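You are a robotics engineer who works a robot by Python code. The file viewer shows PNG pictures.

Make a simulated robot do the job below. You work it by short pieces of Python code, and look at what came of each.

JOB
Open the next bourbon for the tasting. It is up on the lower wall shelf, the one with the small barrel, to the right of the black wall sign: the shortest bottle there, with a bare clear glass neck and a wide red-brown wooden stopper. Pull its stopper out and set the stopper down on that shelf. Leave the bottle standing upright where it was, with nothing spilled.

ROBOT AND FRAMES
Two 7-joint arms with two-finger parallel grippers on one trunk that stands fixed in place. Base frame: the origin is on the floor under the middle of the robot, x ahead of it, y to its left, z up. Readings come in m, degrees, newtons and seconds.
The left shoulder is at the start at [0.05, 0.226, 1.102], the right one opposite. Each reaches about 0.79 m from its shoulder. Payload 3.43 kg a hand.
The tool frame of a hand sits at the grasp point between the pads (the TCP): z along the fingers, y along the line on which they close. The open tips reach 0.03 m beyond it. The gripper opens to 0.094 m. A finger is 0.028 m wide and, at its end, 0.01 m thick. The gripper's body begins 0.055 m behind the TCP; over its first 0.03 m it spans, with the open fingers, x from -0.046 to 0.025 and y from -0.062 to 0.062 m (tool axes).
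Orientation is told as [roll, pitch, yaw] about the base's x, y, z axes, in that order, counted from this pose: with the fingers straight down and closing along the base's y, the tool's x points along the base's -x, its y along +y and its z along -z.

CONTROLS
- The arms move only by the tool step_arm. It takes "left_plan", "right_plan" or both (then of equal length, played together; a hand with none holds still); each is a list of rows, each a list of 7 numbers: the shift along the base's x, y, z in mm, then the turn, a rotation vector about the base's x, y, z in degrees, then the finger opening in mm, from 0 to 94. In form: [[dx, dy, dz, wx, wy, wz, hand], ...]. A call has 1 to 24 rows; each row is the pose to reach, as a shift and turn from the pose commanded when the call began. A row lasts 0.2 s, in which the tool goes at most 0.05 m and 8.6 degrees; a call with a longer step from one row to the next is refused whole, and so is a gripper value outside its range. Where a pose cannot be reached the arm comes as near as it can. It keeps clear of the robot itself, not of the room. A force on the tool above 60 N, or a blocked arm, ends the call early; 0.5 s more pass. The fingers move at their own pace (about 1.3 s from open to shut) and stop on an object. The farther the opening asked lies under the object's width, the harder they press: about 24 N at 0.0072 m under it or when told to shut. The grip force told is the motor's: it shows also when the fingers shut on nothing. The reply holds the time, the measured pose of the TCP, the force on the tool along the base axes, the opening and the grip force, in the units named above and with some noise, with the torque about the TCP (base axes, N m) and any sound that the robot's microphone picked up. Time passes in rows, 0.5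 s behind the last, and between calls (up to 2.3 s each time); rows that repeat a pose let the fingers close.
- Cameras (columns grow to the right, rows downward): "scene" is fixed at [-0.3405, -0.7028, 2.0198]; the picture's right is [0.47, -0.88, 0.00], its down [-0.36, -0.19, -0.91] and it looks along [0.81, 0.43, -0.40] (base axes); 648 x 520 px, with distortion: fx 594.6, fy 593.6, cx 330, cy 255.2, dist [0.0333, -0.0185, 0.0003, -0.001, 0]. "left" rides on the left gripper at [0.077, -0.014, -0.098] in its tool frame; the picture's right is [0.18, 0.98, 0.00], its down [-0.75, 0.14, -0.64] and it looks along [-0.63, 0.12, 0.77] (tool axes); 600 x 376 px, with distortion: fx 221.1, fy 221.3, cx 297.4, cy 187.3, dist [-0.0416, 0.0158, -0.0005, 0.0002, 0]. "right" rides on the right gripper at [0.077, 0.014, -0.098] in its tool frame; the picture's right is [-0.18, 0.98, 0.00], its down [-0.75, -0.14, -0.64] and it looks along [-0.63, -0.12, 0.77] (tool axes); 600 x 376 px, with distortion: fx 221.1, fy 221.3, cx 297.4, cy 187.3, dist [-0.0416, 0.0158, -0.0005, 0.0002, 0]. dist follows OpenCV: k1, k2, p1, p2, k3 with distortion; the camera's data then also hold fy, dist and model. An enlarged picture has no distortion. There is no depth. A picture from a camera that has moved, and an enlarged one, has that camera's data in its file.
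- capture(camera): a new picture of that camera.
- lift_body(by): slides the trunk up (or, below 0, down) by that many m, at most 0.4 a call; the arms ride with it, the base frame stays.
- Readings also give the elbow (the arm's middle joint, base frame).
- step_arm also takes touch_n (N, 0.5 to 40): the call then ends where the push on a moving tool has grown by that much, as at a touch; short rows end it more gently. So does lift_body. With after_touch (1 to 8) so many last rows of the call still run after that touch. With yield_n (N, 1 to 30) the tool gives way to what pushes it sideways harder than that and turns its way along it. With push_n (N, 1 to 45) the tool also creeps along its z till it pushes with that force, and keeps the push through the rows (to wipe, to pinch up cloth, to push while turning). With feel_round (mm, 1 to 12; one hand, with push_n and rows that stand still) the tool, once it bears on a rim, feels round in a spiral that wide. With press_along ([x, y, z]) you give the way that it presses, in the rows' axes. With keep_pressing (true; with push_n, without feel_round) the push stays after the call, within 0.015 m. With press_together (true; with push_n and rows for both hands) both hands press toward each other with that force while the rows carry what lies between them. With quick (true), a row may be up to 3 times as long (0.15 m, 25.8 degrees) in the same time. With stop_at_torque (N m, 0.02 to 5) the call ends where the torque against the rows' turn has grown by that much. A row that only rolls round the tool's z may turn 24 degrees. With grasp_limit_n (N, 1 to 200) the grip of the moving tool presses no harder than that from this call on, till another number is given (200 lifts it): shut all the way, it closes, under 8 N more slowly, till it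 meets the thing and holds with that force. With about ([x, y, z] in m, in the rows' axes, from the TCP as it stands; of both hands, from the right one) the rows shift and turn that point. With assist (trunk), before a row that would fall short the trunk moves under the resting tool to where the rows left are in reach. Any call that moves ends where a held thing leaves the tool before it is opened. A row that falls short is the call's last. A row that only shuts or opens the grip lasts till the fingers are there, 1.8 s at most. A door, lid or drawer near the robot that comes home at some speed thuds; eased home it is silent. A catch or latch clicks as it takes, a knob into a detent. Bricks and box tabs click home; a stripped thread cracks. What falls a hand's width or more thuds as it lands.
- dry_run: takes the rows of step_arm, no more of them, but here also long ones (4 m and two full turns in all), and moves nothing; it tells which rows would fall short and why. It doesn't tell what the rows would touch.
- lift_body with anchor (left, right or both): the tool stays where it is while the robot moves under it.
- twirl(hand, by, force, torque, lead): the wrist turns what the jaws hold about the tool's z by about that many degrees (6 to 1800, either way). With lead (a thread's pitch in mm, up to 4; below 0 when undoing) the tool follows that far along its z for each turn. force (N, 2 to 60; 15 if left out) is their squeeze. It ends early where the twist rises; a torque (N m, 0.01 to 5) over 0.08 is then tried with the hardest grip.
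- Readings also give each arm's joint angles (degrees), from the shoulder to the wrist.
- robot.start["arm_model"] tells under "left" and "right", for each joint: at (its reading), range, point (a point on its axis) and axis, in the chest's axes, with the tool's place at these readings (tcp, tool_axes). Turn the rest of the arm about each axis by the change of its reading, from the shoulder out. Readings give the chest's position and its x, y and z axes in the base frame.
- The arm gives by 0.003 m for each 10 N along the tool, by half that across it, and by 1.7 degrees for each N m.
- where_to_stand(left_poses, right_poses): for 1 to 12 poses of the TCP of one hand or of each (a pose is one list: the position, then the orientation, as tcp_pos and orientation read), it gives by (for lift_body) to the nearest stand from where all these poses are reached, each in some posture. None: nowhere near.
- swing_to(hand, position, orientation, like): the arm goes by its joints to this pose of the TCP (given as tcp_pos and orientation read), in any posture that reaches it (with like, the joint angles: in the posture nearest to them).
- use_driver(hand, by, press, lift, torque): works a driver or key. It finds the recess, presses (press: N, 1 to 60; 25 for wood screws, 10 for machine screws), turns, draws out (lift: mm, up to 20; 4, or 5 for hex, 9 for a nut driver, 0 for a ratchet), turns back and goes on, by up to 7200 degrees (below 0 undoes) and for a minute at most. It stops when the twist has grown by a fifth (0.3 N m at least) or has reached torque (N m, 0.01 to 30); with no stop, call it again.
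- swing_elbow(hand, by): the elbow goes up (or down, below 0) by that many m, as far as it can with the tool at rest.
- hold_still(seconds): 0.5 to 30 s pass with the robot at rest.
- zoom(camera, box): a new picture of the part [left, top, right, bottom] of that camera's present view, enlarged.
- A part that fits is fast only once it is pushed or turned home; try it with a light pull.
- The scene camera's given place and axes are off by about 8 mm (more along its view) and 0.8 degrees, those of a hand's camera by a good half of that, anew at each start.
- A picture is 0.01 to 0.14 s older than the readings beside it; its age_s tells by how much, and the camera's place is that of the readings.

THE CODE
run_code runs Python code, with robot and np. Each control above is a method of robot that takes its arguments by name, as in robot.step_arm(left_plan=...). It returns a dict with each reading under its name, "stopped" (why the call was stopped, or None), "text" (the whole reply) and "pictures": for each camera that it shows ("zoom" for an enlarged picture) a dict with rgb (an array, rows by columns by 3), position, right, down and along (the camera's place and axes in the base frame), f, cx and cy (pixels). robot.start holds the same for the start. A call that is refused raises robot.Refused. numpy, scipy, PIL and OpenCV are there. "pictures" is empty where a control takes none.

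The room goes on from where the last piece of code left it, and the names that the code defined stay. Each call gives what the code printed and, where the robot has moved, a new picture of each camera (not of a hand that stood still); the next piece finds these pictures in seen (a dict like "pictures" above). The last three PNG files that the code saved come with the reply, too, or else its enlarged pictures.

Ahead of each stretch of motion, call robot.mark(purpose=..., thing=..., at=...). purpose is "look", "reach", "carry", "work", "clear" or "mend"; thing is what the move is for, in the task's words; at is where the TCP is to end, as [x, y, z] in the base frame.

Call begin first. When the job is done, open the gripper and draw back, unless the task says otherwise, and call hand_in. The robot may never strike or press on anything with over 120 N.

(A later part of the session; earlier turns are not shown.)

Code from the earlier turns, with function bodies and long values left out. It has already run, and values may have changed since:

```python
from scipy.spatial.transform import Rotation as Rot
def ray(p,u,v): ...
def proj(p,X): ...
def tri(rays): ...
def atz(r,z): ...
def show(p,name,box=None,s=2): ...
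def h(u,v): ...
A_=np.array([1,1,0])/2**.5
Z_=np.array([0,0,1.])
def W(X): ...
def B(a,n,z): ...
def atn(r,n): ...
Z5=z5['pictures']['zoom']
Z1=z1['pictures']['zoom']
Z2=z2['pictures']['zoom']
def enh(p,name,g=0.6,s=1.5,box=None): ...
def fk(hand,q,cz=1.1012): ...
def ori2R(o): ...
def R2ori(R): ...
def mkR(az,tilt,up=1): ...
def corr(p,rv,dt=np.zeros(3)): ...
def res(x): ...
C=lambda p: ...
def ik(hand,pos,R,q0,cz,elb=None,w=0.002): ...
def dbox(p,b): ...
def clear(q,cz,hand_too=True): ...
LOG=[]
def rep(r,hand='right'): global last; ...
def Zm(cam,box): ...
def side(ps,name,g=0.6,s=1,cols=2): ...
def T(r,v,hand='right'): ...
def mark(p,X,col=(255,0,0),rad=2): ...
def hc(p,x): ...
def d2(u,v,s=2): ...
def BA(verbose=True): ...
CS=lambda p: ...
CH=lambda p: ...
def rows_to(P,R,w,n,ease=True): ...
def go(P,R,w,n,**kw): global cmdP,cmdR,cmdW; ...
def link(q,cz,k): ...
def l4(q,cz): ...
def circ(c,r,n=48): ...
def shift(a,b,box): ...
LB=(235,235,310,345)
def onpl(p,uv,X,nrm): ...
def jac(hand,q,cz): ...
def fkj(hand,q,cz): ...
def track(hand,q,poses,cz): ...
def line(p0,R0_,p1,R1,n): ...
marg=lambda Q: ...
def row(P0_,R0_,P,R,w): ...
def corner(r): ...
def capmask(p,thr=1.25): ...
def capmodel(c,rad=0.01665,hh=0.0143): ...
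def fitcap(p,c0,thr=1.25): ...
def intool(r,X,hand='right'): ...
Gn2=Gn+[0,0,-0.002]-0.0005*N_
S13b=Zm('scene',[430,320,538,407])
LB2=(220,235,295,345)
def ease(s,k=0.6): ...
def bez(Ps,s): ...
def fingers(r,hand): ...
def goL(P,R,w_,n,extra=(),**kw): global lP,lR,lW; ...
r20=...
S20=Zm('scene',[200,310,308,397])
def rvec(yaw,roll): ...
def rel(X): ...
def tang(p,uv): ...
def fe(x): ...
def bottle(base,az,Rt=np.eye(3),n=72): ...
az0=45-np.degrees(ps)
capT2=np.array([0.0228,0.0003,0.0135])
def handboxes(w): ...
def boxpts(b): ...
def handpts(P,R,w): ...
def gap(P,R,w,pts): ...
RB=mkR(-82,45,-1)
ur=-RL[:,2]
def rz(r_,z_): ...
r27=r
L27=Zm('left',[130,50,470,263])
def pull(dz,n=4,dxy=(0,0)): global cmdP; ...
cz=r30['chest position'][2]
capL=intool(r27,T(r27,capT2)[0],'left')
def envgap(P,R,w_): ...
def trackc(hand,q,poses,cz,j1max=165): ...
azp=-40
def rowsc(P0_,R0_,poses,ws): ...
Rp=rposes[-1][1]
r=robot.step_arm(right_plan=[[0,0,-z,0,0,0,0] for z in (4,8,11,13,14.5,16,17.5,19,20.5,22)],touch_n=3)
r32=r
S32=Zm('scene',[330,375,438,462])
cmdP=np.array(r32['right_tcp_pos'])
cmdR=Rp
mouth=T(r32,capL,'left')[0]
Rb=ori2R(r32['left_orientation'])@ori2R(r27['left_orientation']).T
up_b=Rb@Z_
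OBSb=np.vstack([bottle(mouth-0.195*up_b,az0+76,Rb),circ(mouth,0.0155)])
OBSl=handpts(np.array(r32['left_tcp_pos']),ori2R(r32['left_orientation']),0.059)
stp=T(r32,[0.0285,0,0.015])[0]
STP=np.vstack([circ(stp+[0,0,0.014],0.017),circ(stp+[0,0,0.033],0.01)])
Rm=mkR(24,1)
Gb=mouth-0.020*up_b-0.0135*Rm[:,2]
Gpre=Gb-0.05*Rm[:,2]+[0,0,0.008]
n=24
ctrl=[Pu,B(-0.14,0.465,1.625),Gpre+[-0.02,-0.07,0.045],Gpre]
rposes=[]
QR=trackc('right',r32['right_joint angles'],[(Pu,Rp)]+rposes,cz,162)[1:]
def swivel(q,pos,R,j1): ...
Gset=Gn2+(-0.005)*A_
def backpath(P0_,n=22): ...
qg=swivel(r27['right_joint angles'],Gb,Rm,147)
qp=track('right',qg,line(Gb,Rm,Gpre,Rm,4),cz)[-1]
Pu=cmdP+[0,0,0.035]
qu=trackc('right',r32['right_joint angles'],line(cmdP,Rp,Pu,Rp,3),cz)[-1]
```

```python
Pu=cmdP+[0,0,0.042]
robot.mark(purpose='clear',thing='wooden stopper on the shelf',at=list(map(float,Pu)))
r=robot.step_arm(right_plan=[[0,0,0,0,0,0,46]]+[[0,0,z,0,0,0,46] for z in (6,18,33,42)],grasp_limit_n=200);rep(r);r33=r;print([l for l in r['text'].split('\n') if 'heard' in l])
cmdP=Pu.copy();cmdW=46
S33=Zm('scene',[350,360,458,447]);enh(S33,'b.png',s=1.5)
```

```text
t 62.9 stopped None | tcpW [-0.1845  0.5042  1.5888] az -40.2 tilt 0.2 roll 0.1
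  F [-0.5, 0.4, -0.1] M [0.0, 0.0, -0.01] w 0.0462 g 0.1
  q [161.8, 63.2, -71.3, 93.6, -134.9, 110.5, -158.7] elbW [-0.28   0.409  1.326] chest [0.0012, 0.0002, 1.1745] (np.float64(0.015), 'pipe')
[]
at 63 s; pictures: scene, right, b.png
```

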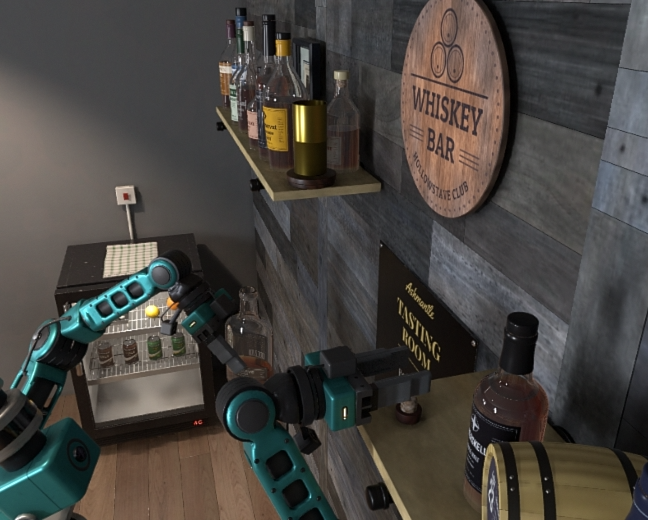

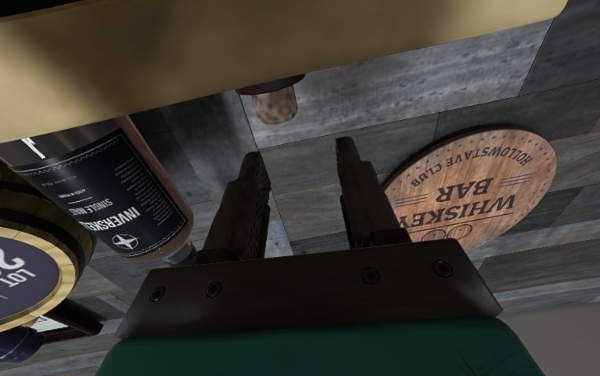

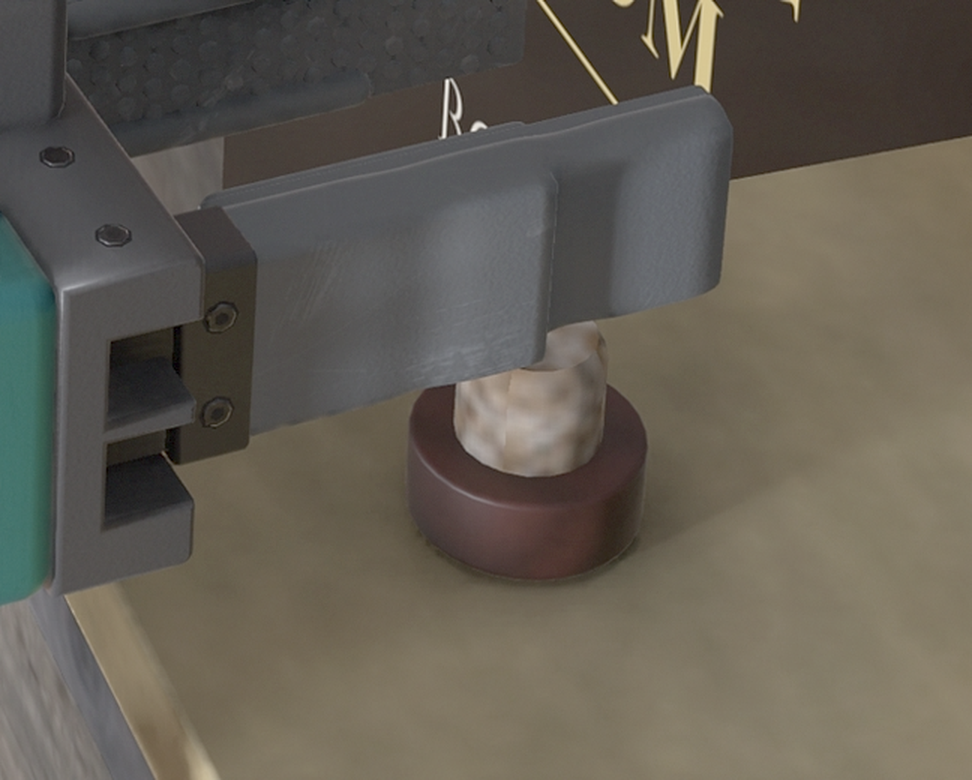

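```python
robot.mark(purpose='reach',thing='glass neck of the open bourbon bottle',at=list(map(float,Gb)))
print(R2ori(Rm))
r=robot.swing_to(hand='right',position=list(map(float,Gpre)),orientation=list(map(float,R2ori(Rm))),like=list(map(float,qp)));rep(r,'left');rep(r);r34=r;print([l for l in r['text'].split('\n') if 'heard' in l])
cmdP,cmdR=Gpre.copy(),Rm
mouth=T(r34,capL,'left')[0];Rb=ori2R(r34['left_orientation'])@ori2R(r27['left_orientation']).T;up_b=Rb@Z_;print(mouth,up_b,intool(r34,mouth))
H34=Zm('right',[200,75,410,207]);L34=Zm('left',[130,50,470,263])
enh(mark(CH(H34),np.vstack([circ(mouth-0.003*up_b,0.0155),circ(mouth-0.048*up_b,0.0166),fingers(r34,'right')]),rad=1),'a.png',s=2);side([L27,L34],'b.png')
```

```text
[   0.   89. -156.]
t 67.6 stopped None | tcpW [0.1826 0.3537 1.4256] az -81.7 tilt 45.8 roll 0.3
  F [0.0, 0.3, -4.8] M [0.06, -0.01, 0.01] w 0.0592 g 23.8
  q [133.5, 4.4, -75.4, 58.7, 131.8, -80.2, -9.7] elbW [0.352 0.025 1.386] chest [0.0013, 0.0002, 1.1746] (np.float64(0.053), 'pipe')
t 67.6 stopped None | tcpW [0.11   0.347  1.5372] az 24.0 tilt 1.0 roll 0.0
  F [0.6, 0.2, -0.5] M [0.04, -0.05, 0.0] w 0.0462 g 0.0
  q [148.2, 54.5, -69.1, 109.1, -92.4, 72.6, 48.4] elbW [-0.223  0.428  1.342] chest [0.0013, 0.0002, 1.1746] (np.float64(0.053), 'pipe')
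[]
[ 0.38163431 -0.1429268   1.54784271] [ 6.47834298e-04 -1.40023871e-02  9.99901752e-01] [0.01174769 0.0012758  0.06331401]
at 68 s; pictures: scene, right, a.png, b.png
```

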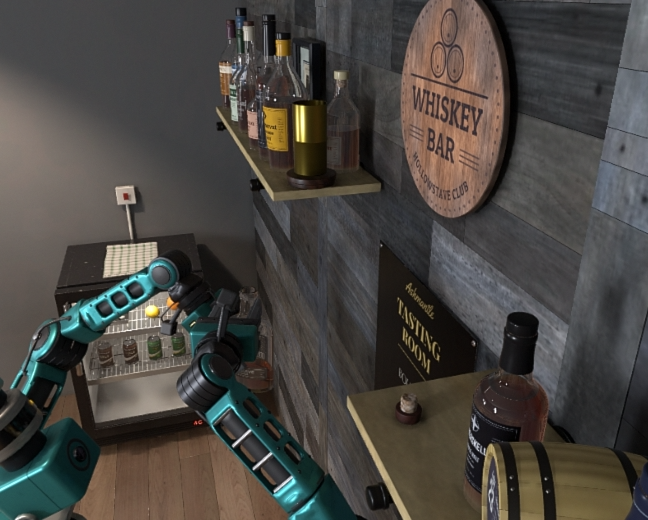

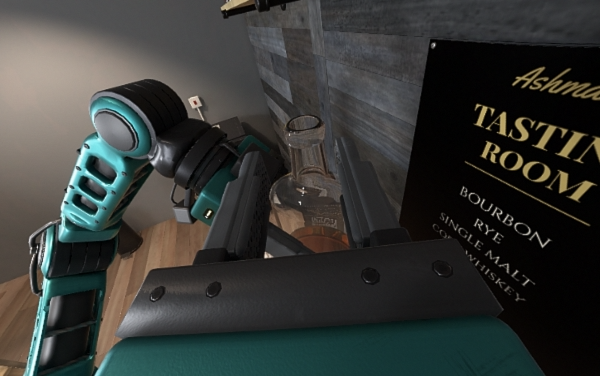

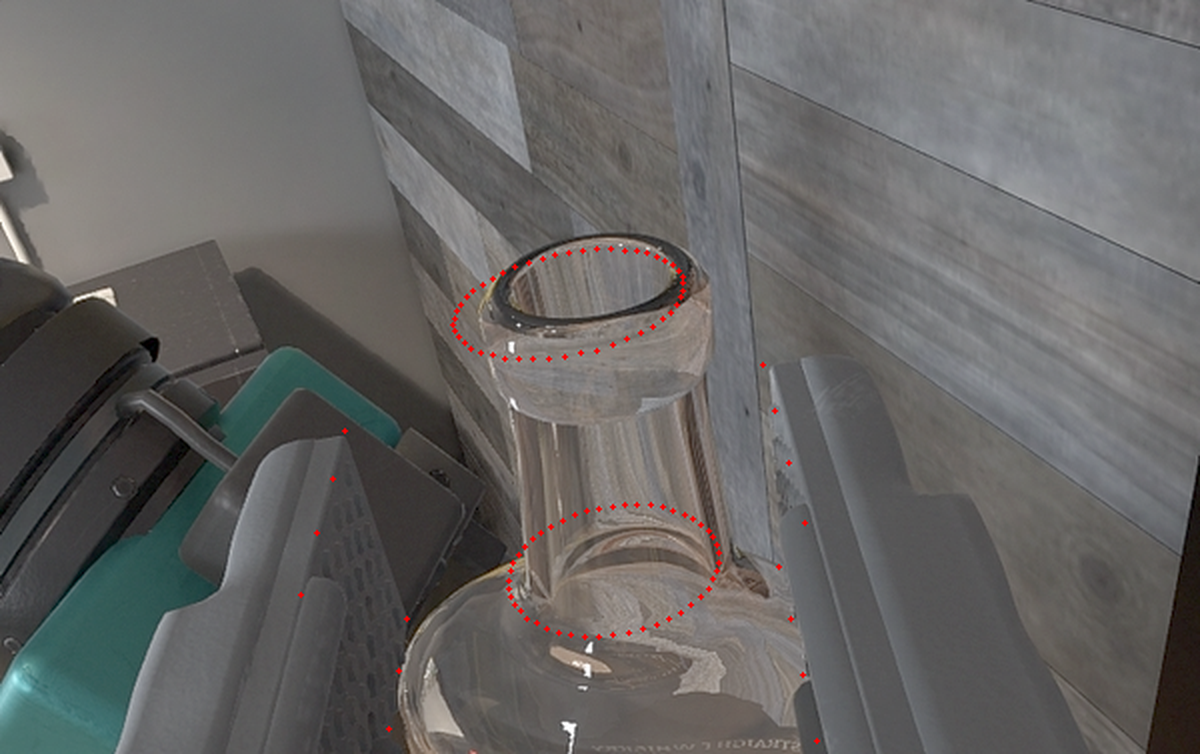

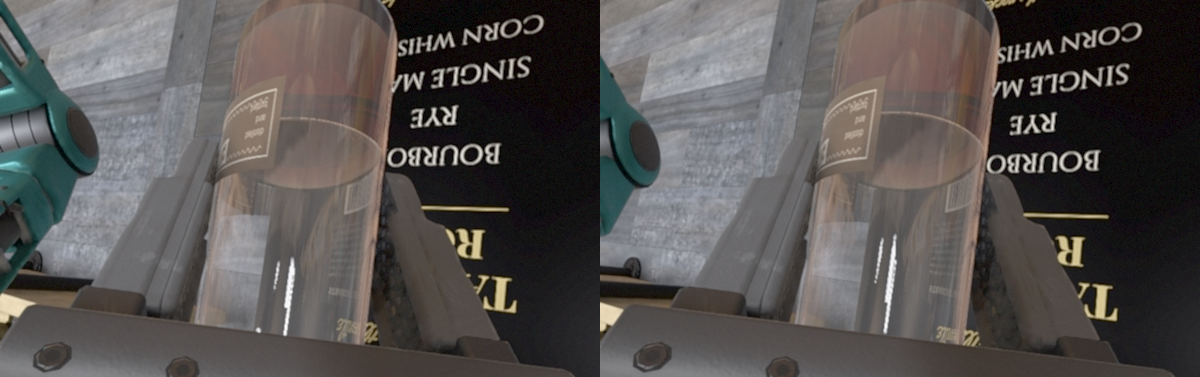

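```python
Gb=mouth-0.0205*up_b-0.0135*Rm[:,2]
Gin=Gb-0.003*ur;Gup=Gb+0.0013*ur
rows=[row(cmdP,cmdR,cmdP+(Gin-cmdP)*s,Rm,43) for s in (0.2,0.55,0.85,1.0)]+[row(cmdP,cmdR,Gin,Rm,0),row(cmdP,cmdR,(Gin+Gup)/2,Rm,0)]+[row(cmdP,cmdR,Gup,Rm,0)]*2
r=robot.step_arm(right_plan=rows);rep(r,'left');rep(r);r35=r;cmdP=Gup.copy();cmdW=0;print(r.get('left_mean force'),r.get('right_mean force'))
capT3=np.array([0.0205,0.0003,0.0135])
BP=bottle(T(r35,capT3)[0]-[0,0,0.195],az0+76)
H35=Zm('right',[190,85,410,223]);L35=Zm('left',[130,50,470,263]);S35=Zm('scene',[200,310,308,397])
enh(mark(CH(H35),circ(T(r35,capT3)[0]-[0,0,0.003],0.0155),rad=1),'a.png',s=1.5);side([L27,L35],'b.png');side([mark(CS(S20),bottle(T(r20,capT2)[0]-[0,0,0.195],az0+76),rad=0),mark(CS(S35),BP,rad=0)],'c.png')
```

```text
t 70.2 stopped None | tcpW [0.1841 0.3538 1.4253] az -81.8 tilt 45.4 roll 0.4
  F [-1.5, 2.5, -5.7] M [-0.09, -0.03, 0.0] w 0.0592 g 24.1
  q [133.4, 4.7, -75.3, 59.0, 131.8, -80.0, -9.7] elbW [0.352 0.026 1.387] chest [0.0013, 0.0002, 1.1746] (np.float64(0.057), 'shelf')
t 70.2 stopped None | tcpW [0.1572 0.3665 1.5274] az 23.9 tilt 1.2 roll 0.3
  F [0.7, -3.9, -0.1] M [-0.21, 0.0, -0.06] w 0.0298 g 24.0
  q [143.2, 51.0, -71.5, 107.7, -98.6, 68.2, 49.5] elbW [-0.199  0.436  1.345] chest [0.0013, 0.0002, 1.1746] (np.float64(0.057), 'shelf')
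None None
at 70 s; pictures: scene, right, a.png, b.png, c.png
```

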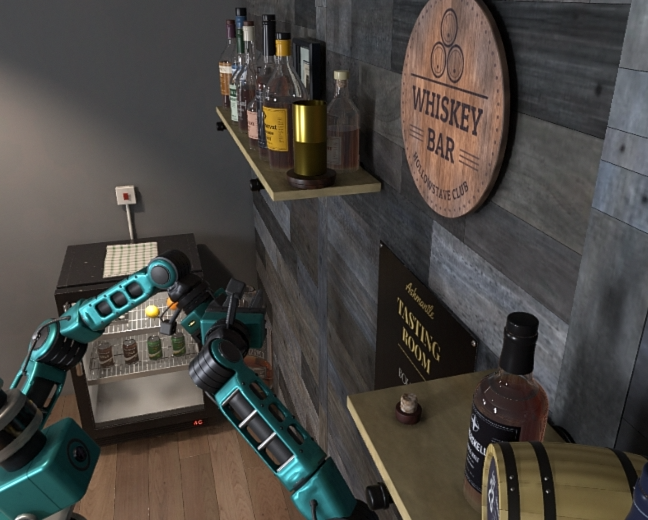

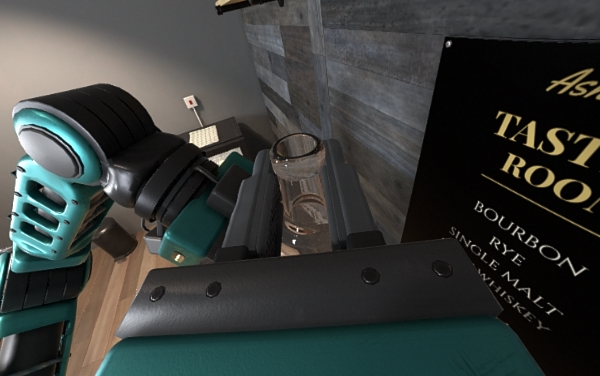

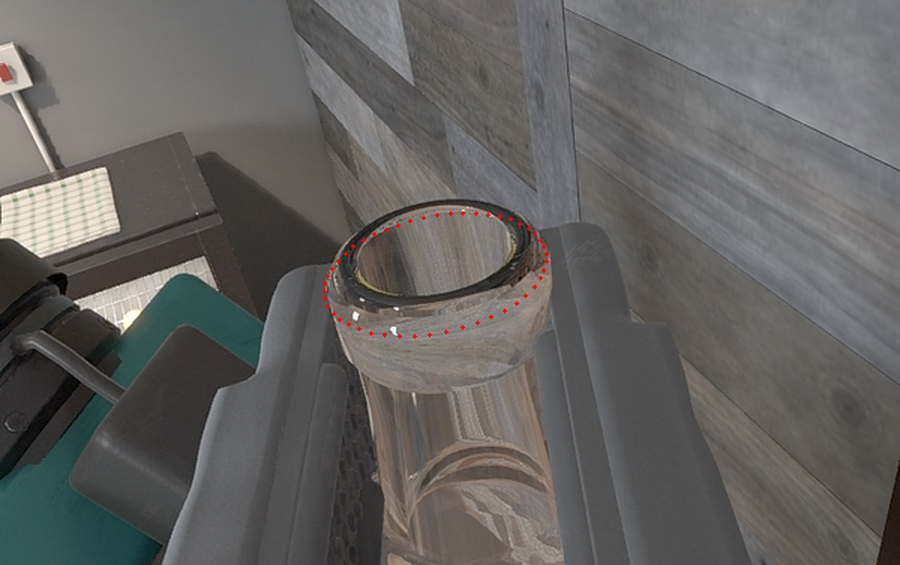

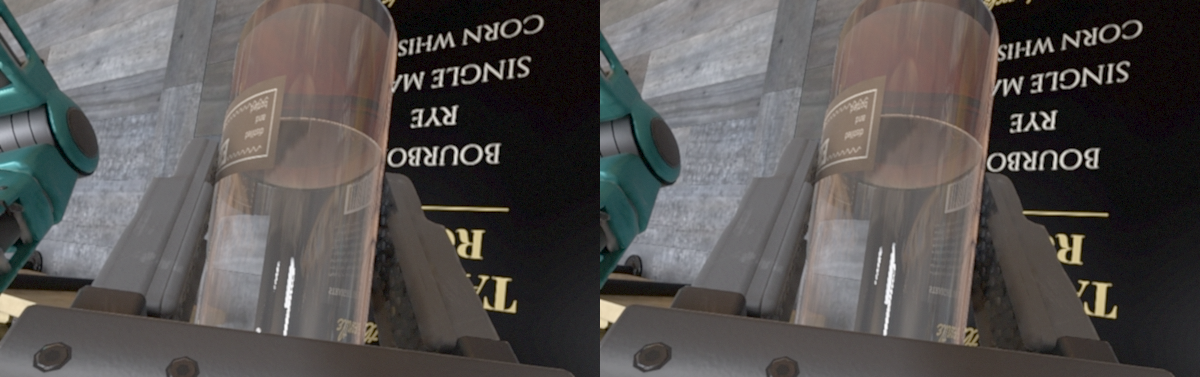

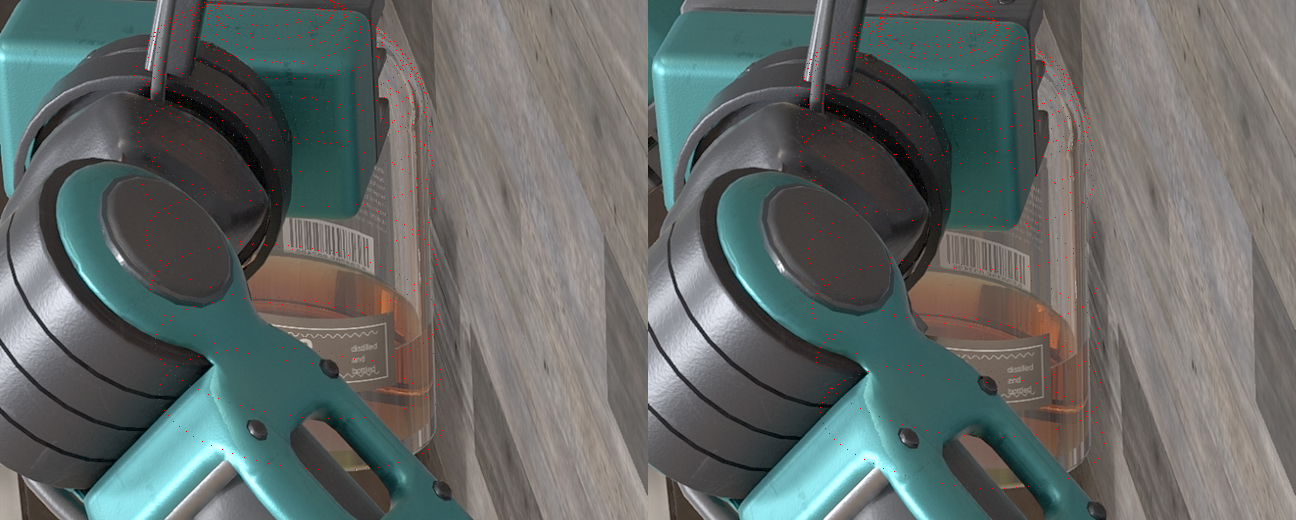

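```python
robot.mark(purpose='carry',thing='open bourbon bottle: back to its place on the shelf',at=list(map(float,Gset)))
r36=go(cmdP+[0.0003,-0.0012,0.0035],Rm,0,2);rep(r36,'left')
if r36['right_grasp_force']>20 and r36['right_grip_width']>0.029 and r36['right_contact_force'][2]<-3:
    lR=RB;lP=np.array(r36['left_tcp_pos']);Lb=lP+0.13*ur+[0,0,0.01]
    robot.mark(purpose='clear',thing='body of the bourbon bottle',at=list(map(float,Lb)))
    r=robot.step_arm(left_plan=[[0,0,0,0,0,0,76]]+[row(lP,lR,lP+(Lb-lP)*ease(i/6),lR,76+3*i) for i in range(1,7)]);lP=Lb;lW=94;rep(r,'left');rep(r);r37=r
    BP=bottle(T(r37,capT3)[0]-[0,0,0.195],az0+76)
    H37=Zm('right',[190,85,410,223]);L37=Zm('left',[170,70,430,233]);S37=Zm('scene',[200,310,308,397])
    side([H35,H37],'a.png');enh(mark(L37,BP,rad=0),'b.png',s=2);side([mark(CS(S20),bottle(T(r20,capT2)[0]-[0,0,0.195],az0+76),rad=1),mark(CS(S37),BP,rad=1)],'c.png')
```

```text
t 71.1 stopped None | tcpW [0.1559 0.3651 1.5296] az 24.0 tilt 1.4 roll 0.2
  F [0.0, -0.3, -6.8] M [-0.12, 0.05, -0.04] w 0.0298 g 24.2
  q [144.3, 51.2, -72.7, 107.2, -97.7, 67.6, 49.3] elbW [-0.2    0.434  1.346] chest [-0.0002, 0.0003, 1.1757] (np.float64(0.055), 'shelf')
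t 71.1 stopped None | tcpW [0.1834 0.3536 1.427 ] az -82.0 tilt 45.4 roll 0.1
  F [-0.4, 0.7, 1.7] M [-0.04, 0.04, 0.03] w 0.0592 g 24.2
  q [133.6, 4.5, -75.3, 58.7, 131.9, -80.0, -9.6] elbW [0.351 0.028 1.392] chest [-0.0002, 0.0003, 1.1757] (np.float64(0.055), 'shelf')
t 73.3 stopped None | tcpW [0.2621 0.2497 1.4374] az -81.8 tilt 45.5 roll 0.6
  F [0.9, 0.7, 0.2] M [0.0, 0.04, -0.01] w 0.0939 g 0.0
  q [132.9, 24.9, -71.7, 74.1, 135.1, -86.8, -9.7] elbW [ 0.42  -0.059  1.369] chest [0.0004, -0.0008, 1.1744] (np.float64(0.056), 'shelf')
t 73.3 stopped None | tcpW [0.1558 0.3658 1.5312] az 24.0 tilt 1.2 roll 0.0
  F [-0.3, -0.4, -5.2] M [-0.05, 0.07, -0.01] w 0.0298 g 24.2
  q [144.3, 51.0, -72.6, 106.9, -97.7, 67.6, 49.3] elbW [-0.201  0.436  1.343] chest [0.0004, -0.0008, 1.1744] (np.float64(0.056), 'shelf')
at 73 s; pictures: scene, right, left, a.png, b.png, c.png
```

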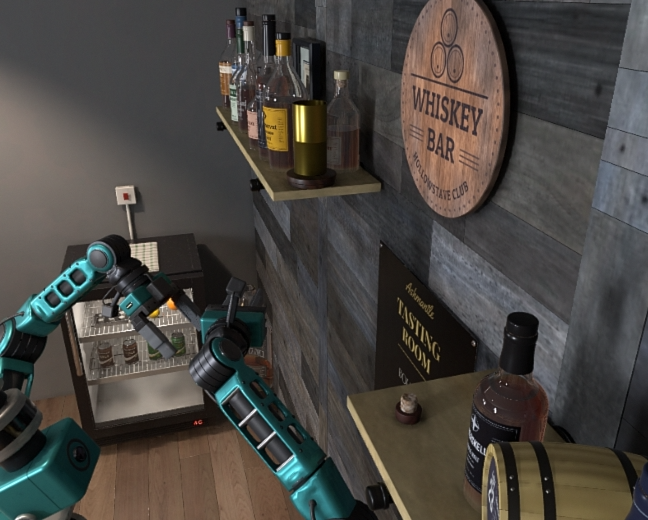

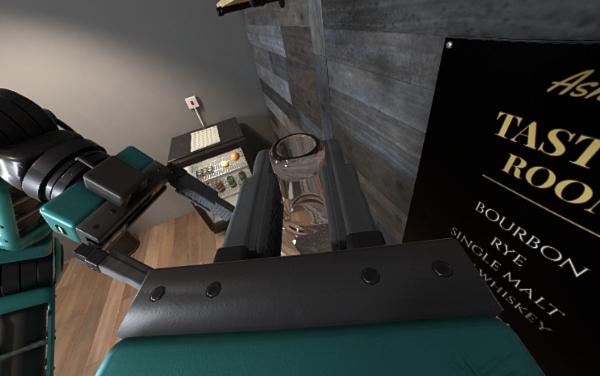

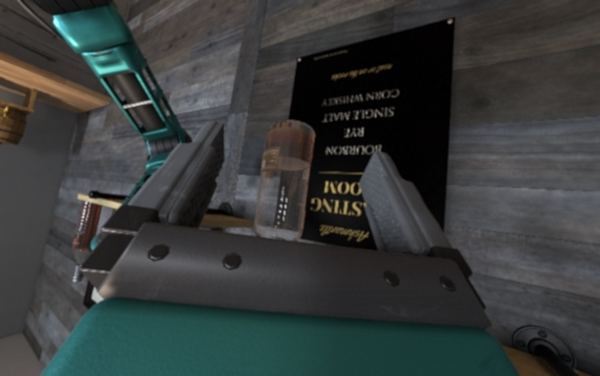

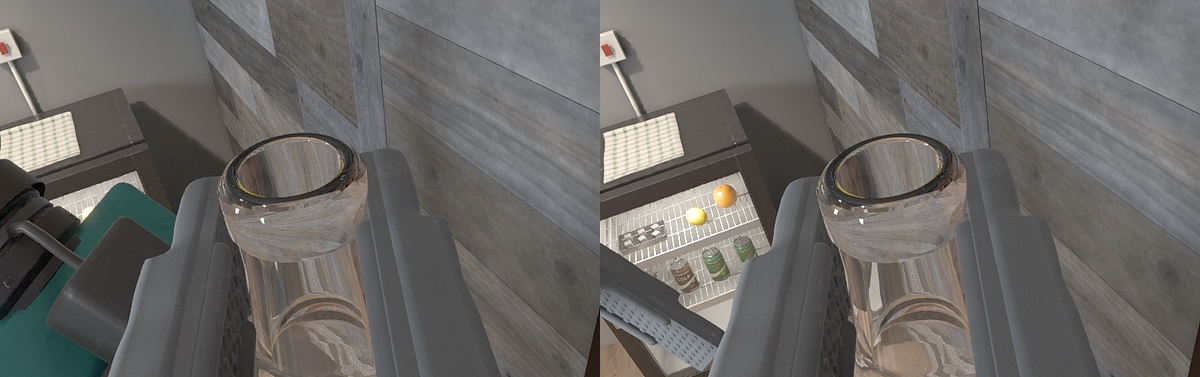

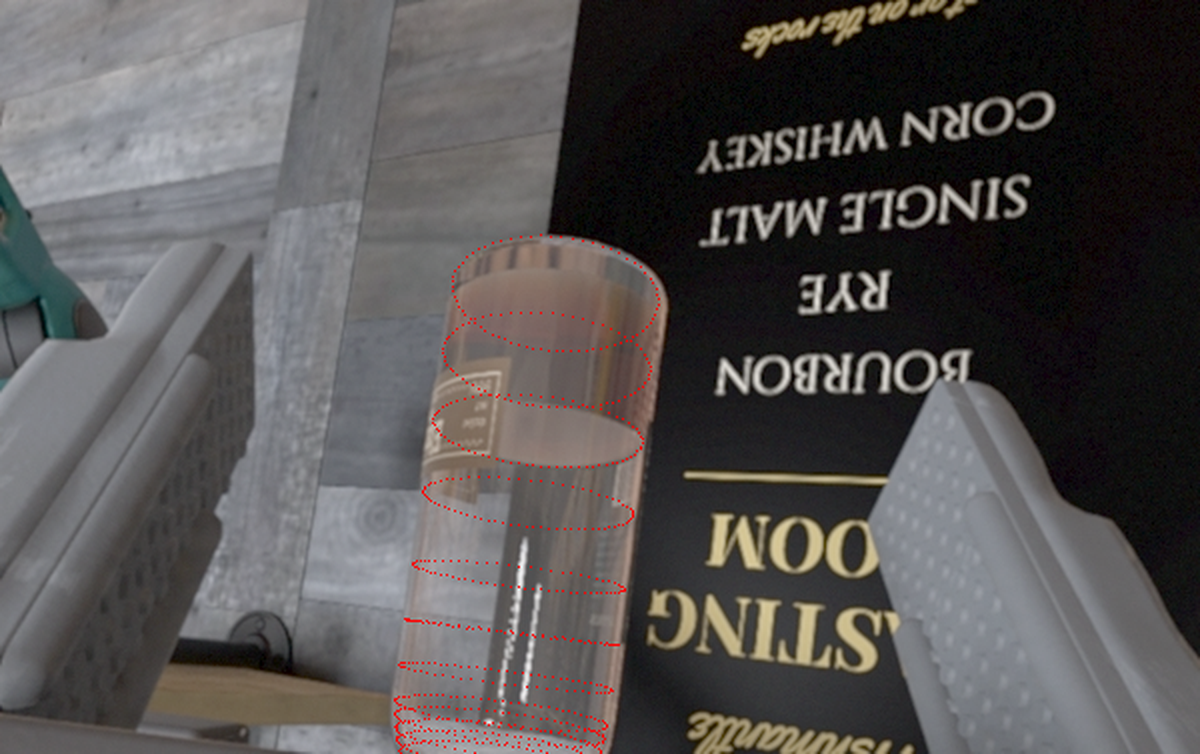

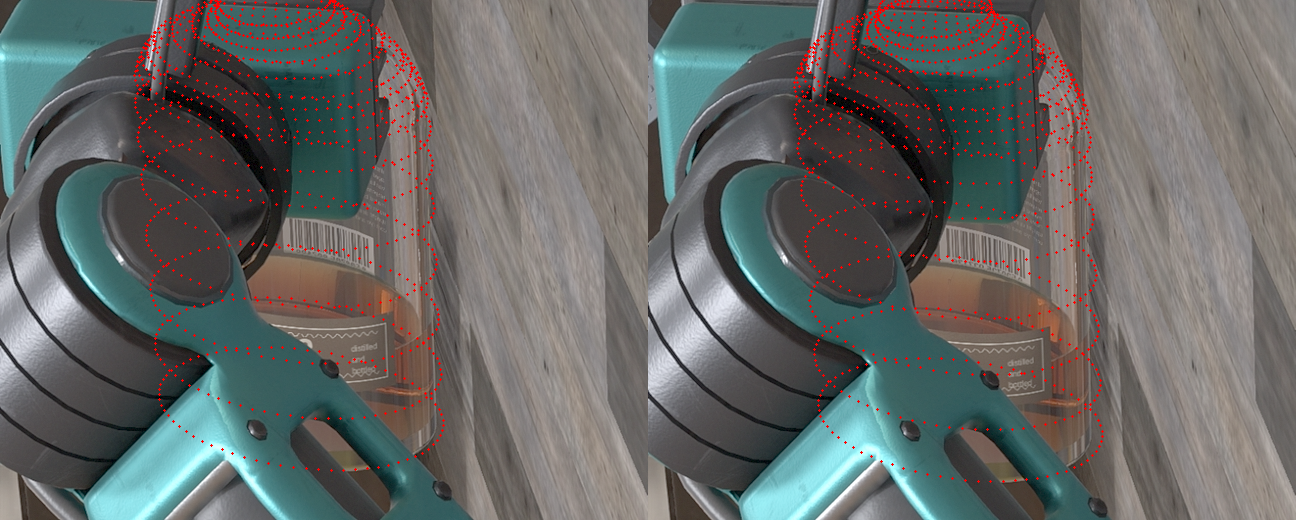

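```python
Gset=B(-0.143,0.638,1.6925);Gh=Gset+[0,0,0.012];n=24;cz=r37['chest position'][2]
ctrl=[cmdP,B(0.13,0.48,1.665),B(-0.03,0.57,1.722),Gh]
rposes=[(bez(ctrl,ease(i/n,0.9)),mkR(-52+76*ease(1-i/n,0.9)**1.15,1)) for i in range(1,n+1)]
QR=trackc('right',r37['right_joint angles'],rposes,cz);mc=min(clear(q,cz,False) for q in QR);print(QR[-1].round(0),mc)
low=min(p[2] for p,R in rposes if W(p)[0]<-0.045);print('lowest TCP near/over shelf',low)
rp=rowsc(cmdP,cmdR,rposes,[0]*n);t_=robot.dry_run(right_plan=rp)['text'];print(t_)
if mc[0]>0.008 and low>1.7 and t_.startswith('every'):
    robot.mark(purpose='carry',thing='open bourbon bottle: back to its place on the shelf',at=list(map(float,Gset)))
    r=robot.step_arm(right_plan=rp);rep(r);r38=r;cmdP,cmdR=Gh.copy(),rposes[-1][1];print([l for l in r['text'].split('\n') if 'heard' in l])
    H38=Zm('right',[190,85,410,223]);S38=Zm('scene',[430,320,538,407]);print(shift(Z5,S38,LB),shift(S13b,S38,LB2))
    side([H37,H38],'a.png');side([Z5,S38],'b.png')
```

```text
[ 163.   30.  -98.   26. -136.   75.   14.] (np.float64(0.02), 'shelf')
lowest TCP near/over shelf 1.7025607825300109
every row is in reach
t 78.5 stopped None | tcpW [-0.143   0.6376  1.7028] az -52.2 tilt 0.9 roll -0.0
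  F [0.3, -0.5, -5.9] M [0.09, 0.06, -0.03] w 0.0298 g 24.4
  q [161.3, 31.0, -91.1, 27.9, -142.0, 76.7, 13.4] elbW [-0.159  0.354  1.431] chest [0.0005, -0.0013, 1.1749] (np.float64(0.016), 'shelf')
[]
(-5, -30, 0.85) (6, -34, 0.95)
at 78 s; pictures: scene, right, a.png, b.png
```

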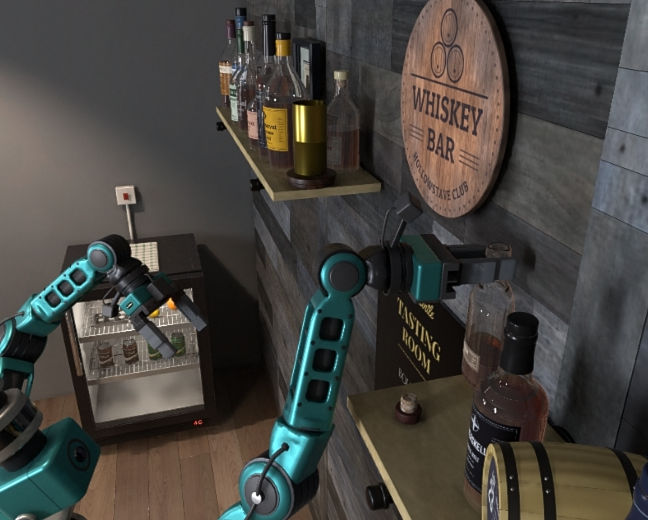

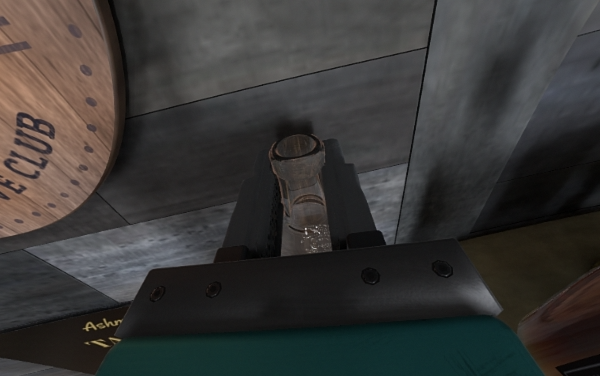

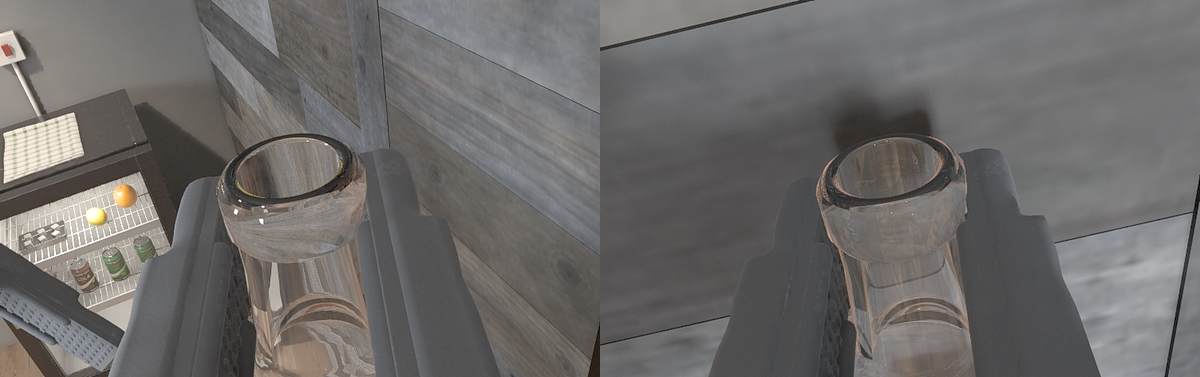

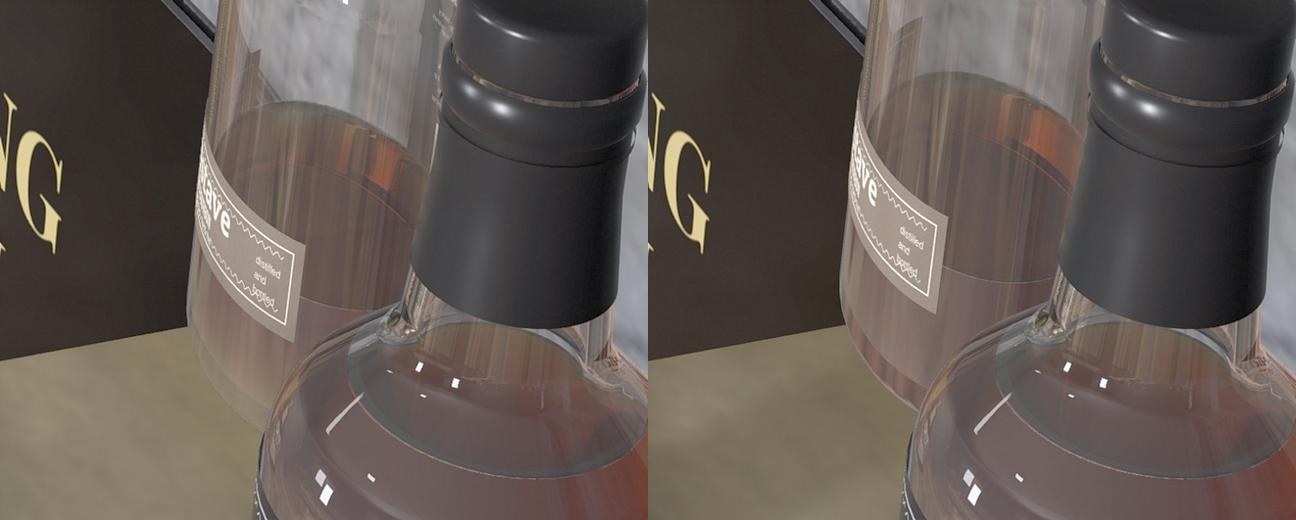

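```python
zs_=[3,6,8,9.2,10.4,11.6,12.8,14,15.2]
rows=[[*map(float,(-2*A_*min(1,(i+1)/2))[:2]),-z,0,0,0,0] for i,z in enumerate(zs_)]
r=robot.step_arm(right_plan=rows,touch_n=6);rep(r);r39=r;print([l for l in r['text'].split('\n') if 'heard' in l])
H39=Zm('right',[190,85,410,223]);S39=Zm('scene',[430,320,538,407]);print(shift(Z5,S39,LB),shift(S13b,S39,LB2))
side([H38,H39],'a.png');side([Z5,S39],'b.png')
```

```text
t 80.7 stopped stopped in row 9 (right hand): the force on the tool changed by as much as was asked; the commanded pose now lies on the row's line, as far along as the tool got | tcpW [-0.145   0.6381  1.6945] az -51.8 tilt 0.7 roll -0.2
  F [1.0, 1.0, -3.1] M [0.1, -0.06, -0.03] w 0.0298 g 24.3
  q [161.3, 35.7, -91.3, 36.4, -142.4, 79.4, 16.1] elbW [-0.178  0.37   1.418] chest [0.0004, -0.0009, 1.1748] (np.float64(0.006), 'shelf')
[]
(-5, 13, 0.81) (6, 8, 0.88)
at 81 s; pictures: scene, right, a.png, b.png
```

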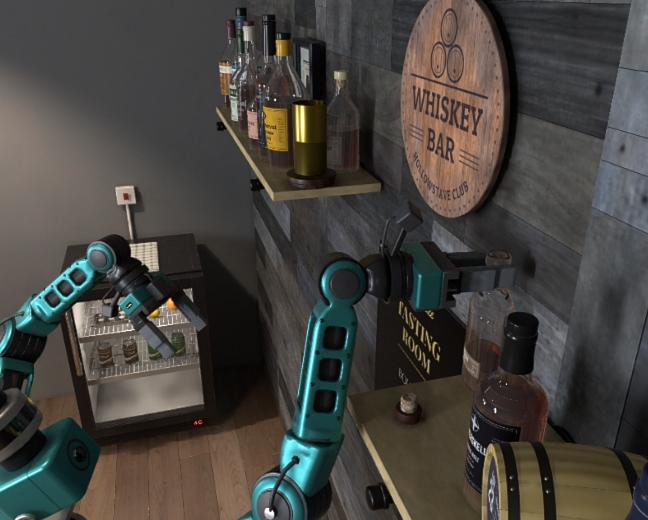

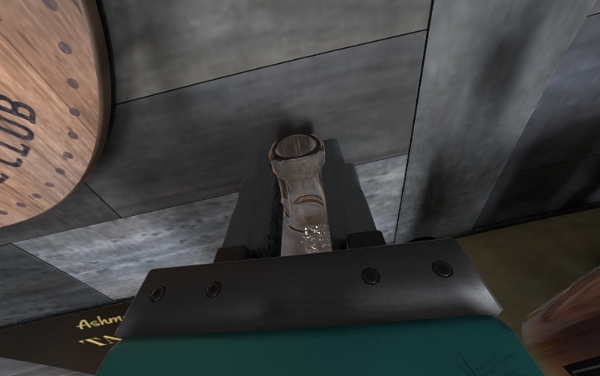

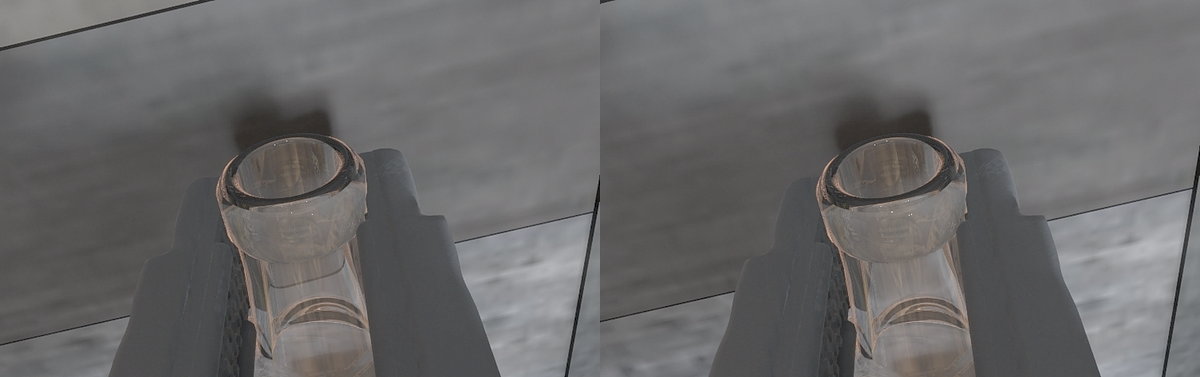

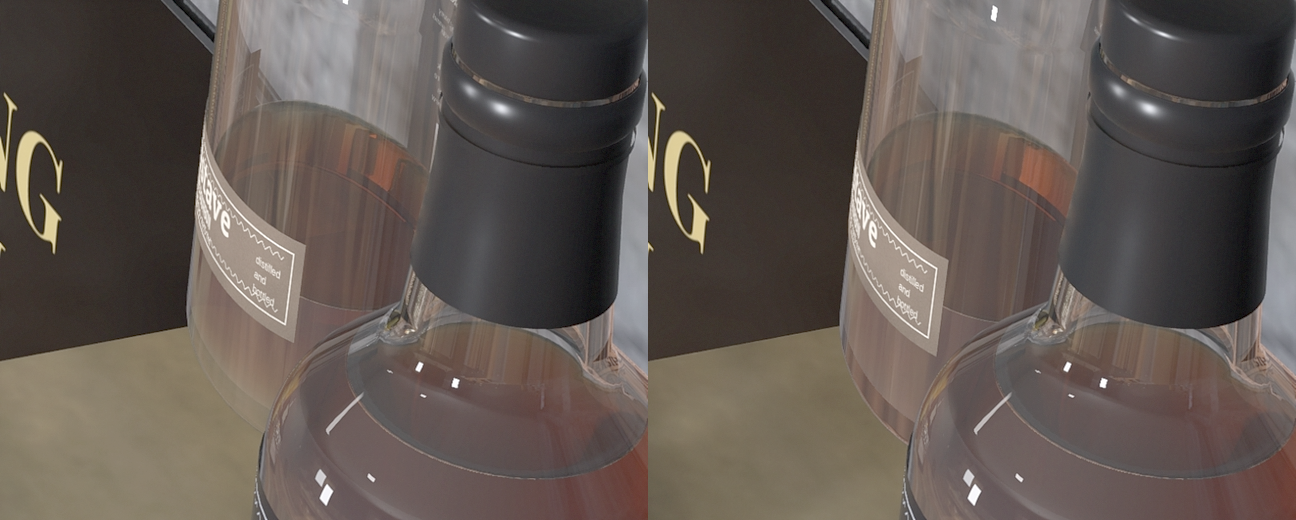

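```python
cmdP=np.array(r39['right_tcp_pos'])
Pend=cmdP-0.17*cmdR[:,2]+[0,0,0.015]
robot.mark(purpose='clear',thing='open bourbon bottle on the shelf',at=list(map(float,Pend)))
r=robot.step_arm(right_plan=[[0,0,-1.5,0,0,0,0],[0,0,-1.5,0,0,0,30],[0,0,-1.5,0,0,0,36],[0,0,-1.5,0,0,0,52]]);rep(r);r40=r;print([l for l in r['text'].split('\n') if 'heard' in l])
cmdP=cmdP+[0,0,-0.0015];cmdW=52
H40=Zm('right',[190,85,410,223]);S40=Zm('scene',[430,320,538,407]);print(shift(Z5,S40,LB),shift(S39,S40,(230,248,305,358)))
side([H39,H40],'a.png');side([Z5,S40],'b.png')
```

```text
t 82.9 stopped None | tcpW [-0.1464  0.6387  1.6911] az -51.8 tilt 1.0 roll 0.1
  F [0.9, -0.6, 0.2] M [-0.02, -0.02, -0.02] w 0.052 g 0.0
  q [161.3, 36.2, -91.2, 36.9, -142.2, 79.7, 15.9] elbW [-0.18   0.369  1.418] chest [0.0001, -0.0009, 1.1749] (np.float64(0.004), 'shelf')
[]
(-5, 10, 0.84) (0, -2, 0.94)
at 83 s; pictures: scene, right, a.png, b.png
```

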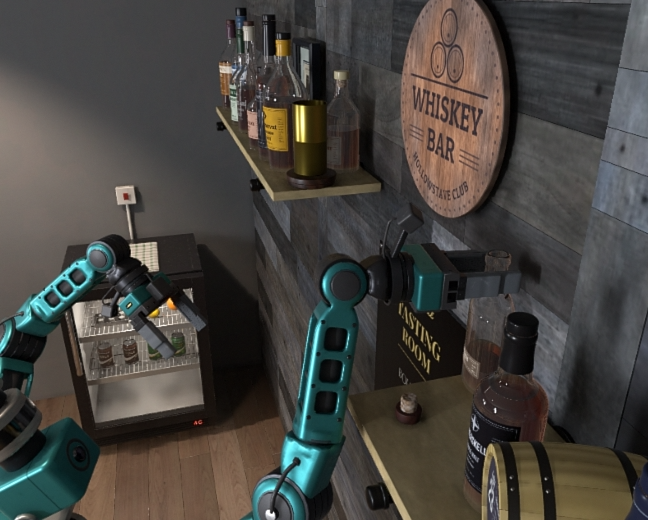

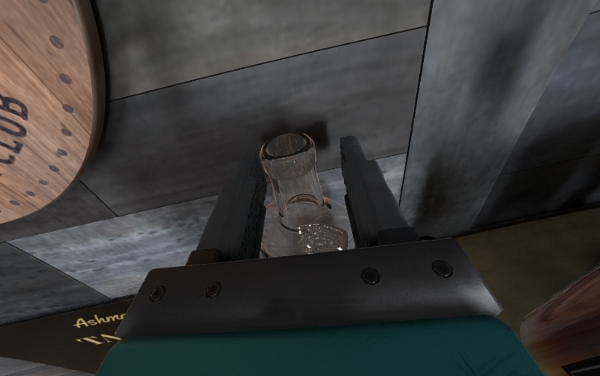

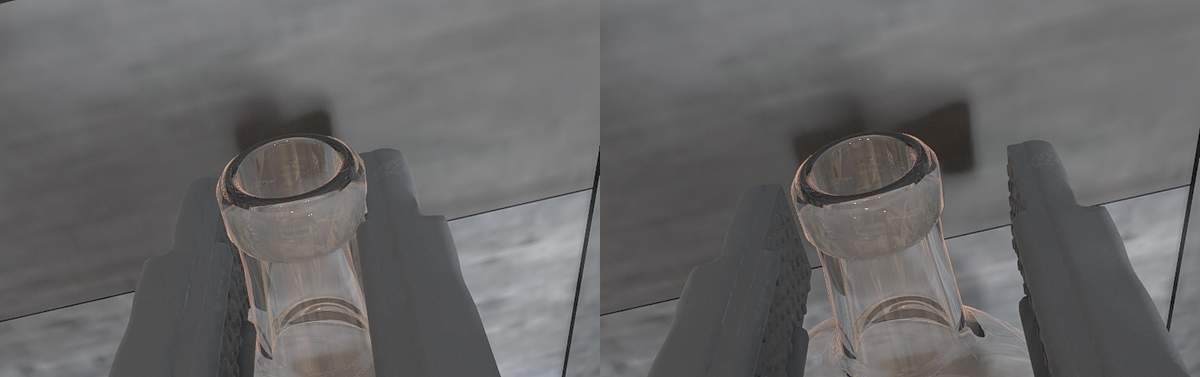

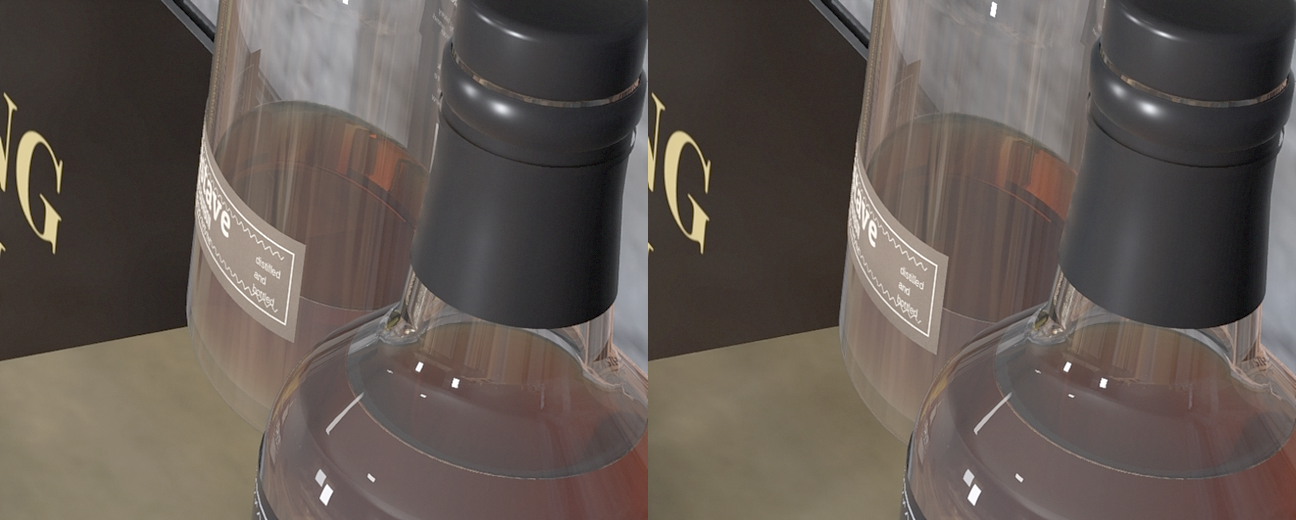

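```python
Pend=cmdP-0.17*cmdR[:,2]+[0,0,0.03]+0.012*A_
QR=trackc('right',r40['right_joint angles'],line(cmdP,cmdR,Pend,cmdR,10),cz);cl=[clear(q,cz,False)[0] for q in QR];print(cl,QR[-1].round(0))
t_=robot.dry_run(right_plan=rows_to(Pend,cmdR,94,7))['text'];print(t_)
if min(cl)>0.003 and t_.startswith('every'):
    robot.mark(purpose='clear',thing='open bourbon bottle on the shelf',at=list(map(float,Pend)))
    r41=go(Pend,cmdR,94,7);print([l for l in r41['text'].split('\n') if 'heard' in l])
    Sf=Zm('scene',[330,220,648,520]);Hf=Zm('right',[220,40,520,260]);Sg=Zm('scene',[420,220,580,420])
    side([Z2,Sf,Z1,Sg],'a.png',g=0.8);enh(Hf,'b.png',s=2)
    print([ (x['t'],l) for x in LOG for l in x['text'].split('\n') if 'heard' in l])
```

```text
[np.float64(0.014), np.float64(0.022), np.float64(0.03), np.float64(0.038), np.float64(0.045), np.float64(0.052), np.float64(0.06), np.float64(0.069), np.float64(0.078), np.float64(0.086)] [ 165.   26.  -74.   48. -155.  105.   15.]
every row is in reach
t 84.8 stopped None | tcpW [-0.1115  0.4673  1.7255] az -51.7 tilt 0.9 roll 0.0
  F [-0.9, -0.1, 0.4] M [-0.02, 0.0, 0.03] w 0.094 g 0.1
  q [169.8, 27.6, -86.1, 48.7, -144.5, 103.1, 18.7] elbW [-0.178  0.317  1.453] chest [0.0002, -0.0008, 1.1747] (np.float64(0.083), 'pipe')
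[]
[(50.7, 'heard: pop'), (50.7, 'heard: pop')]
at 85 s; pictures: scene, right, a.png, b.png
```

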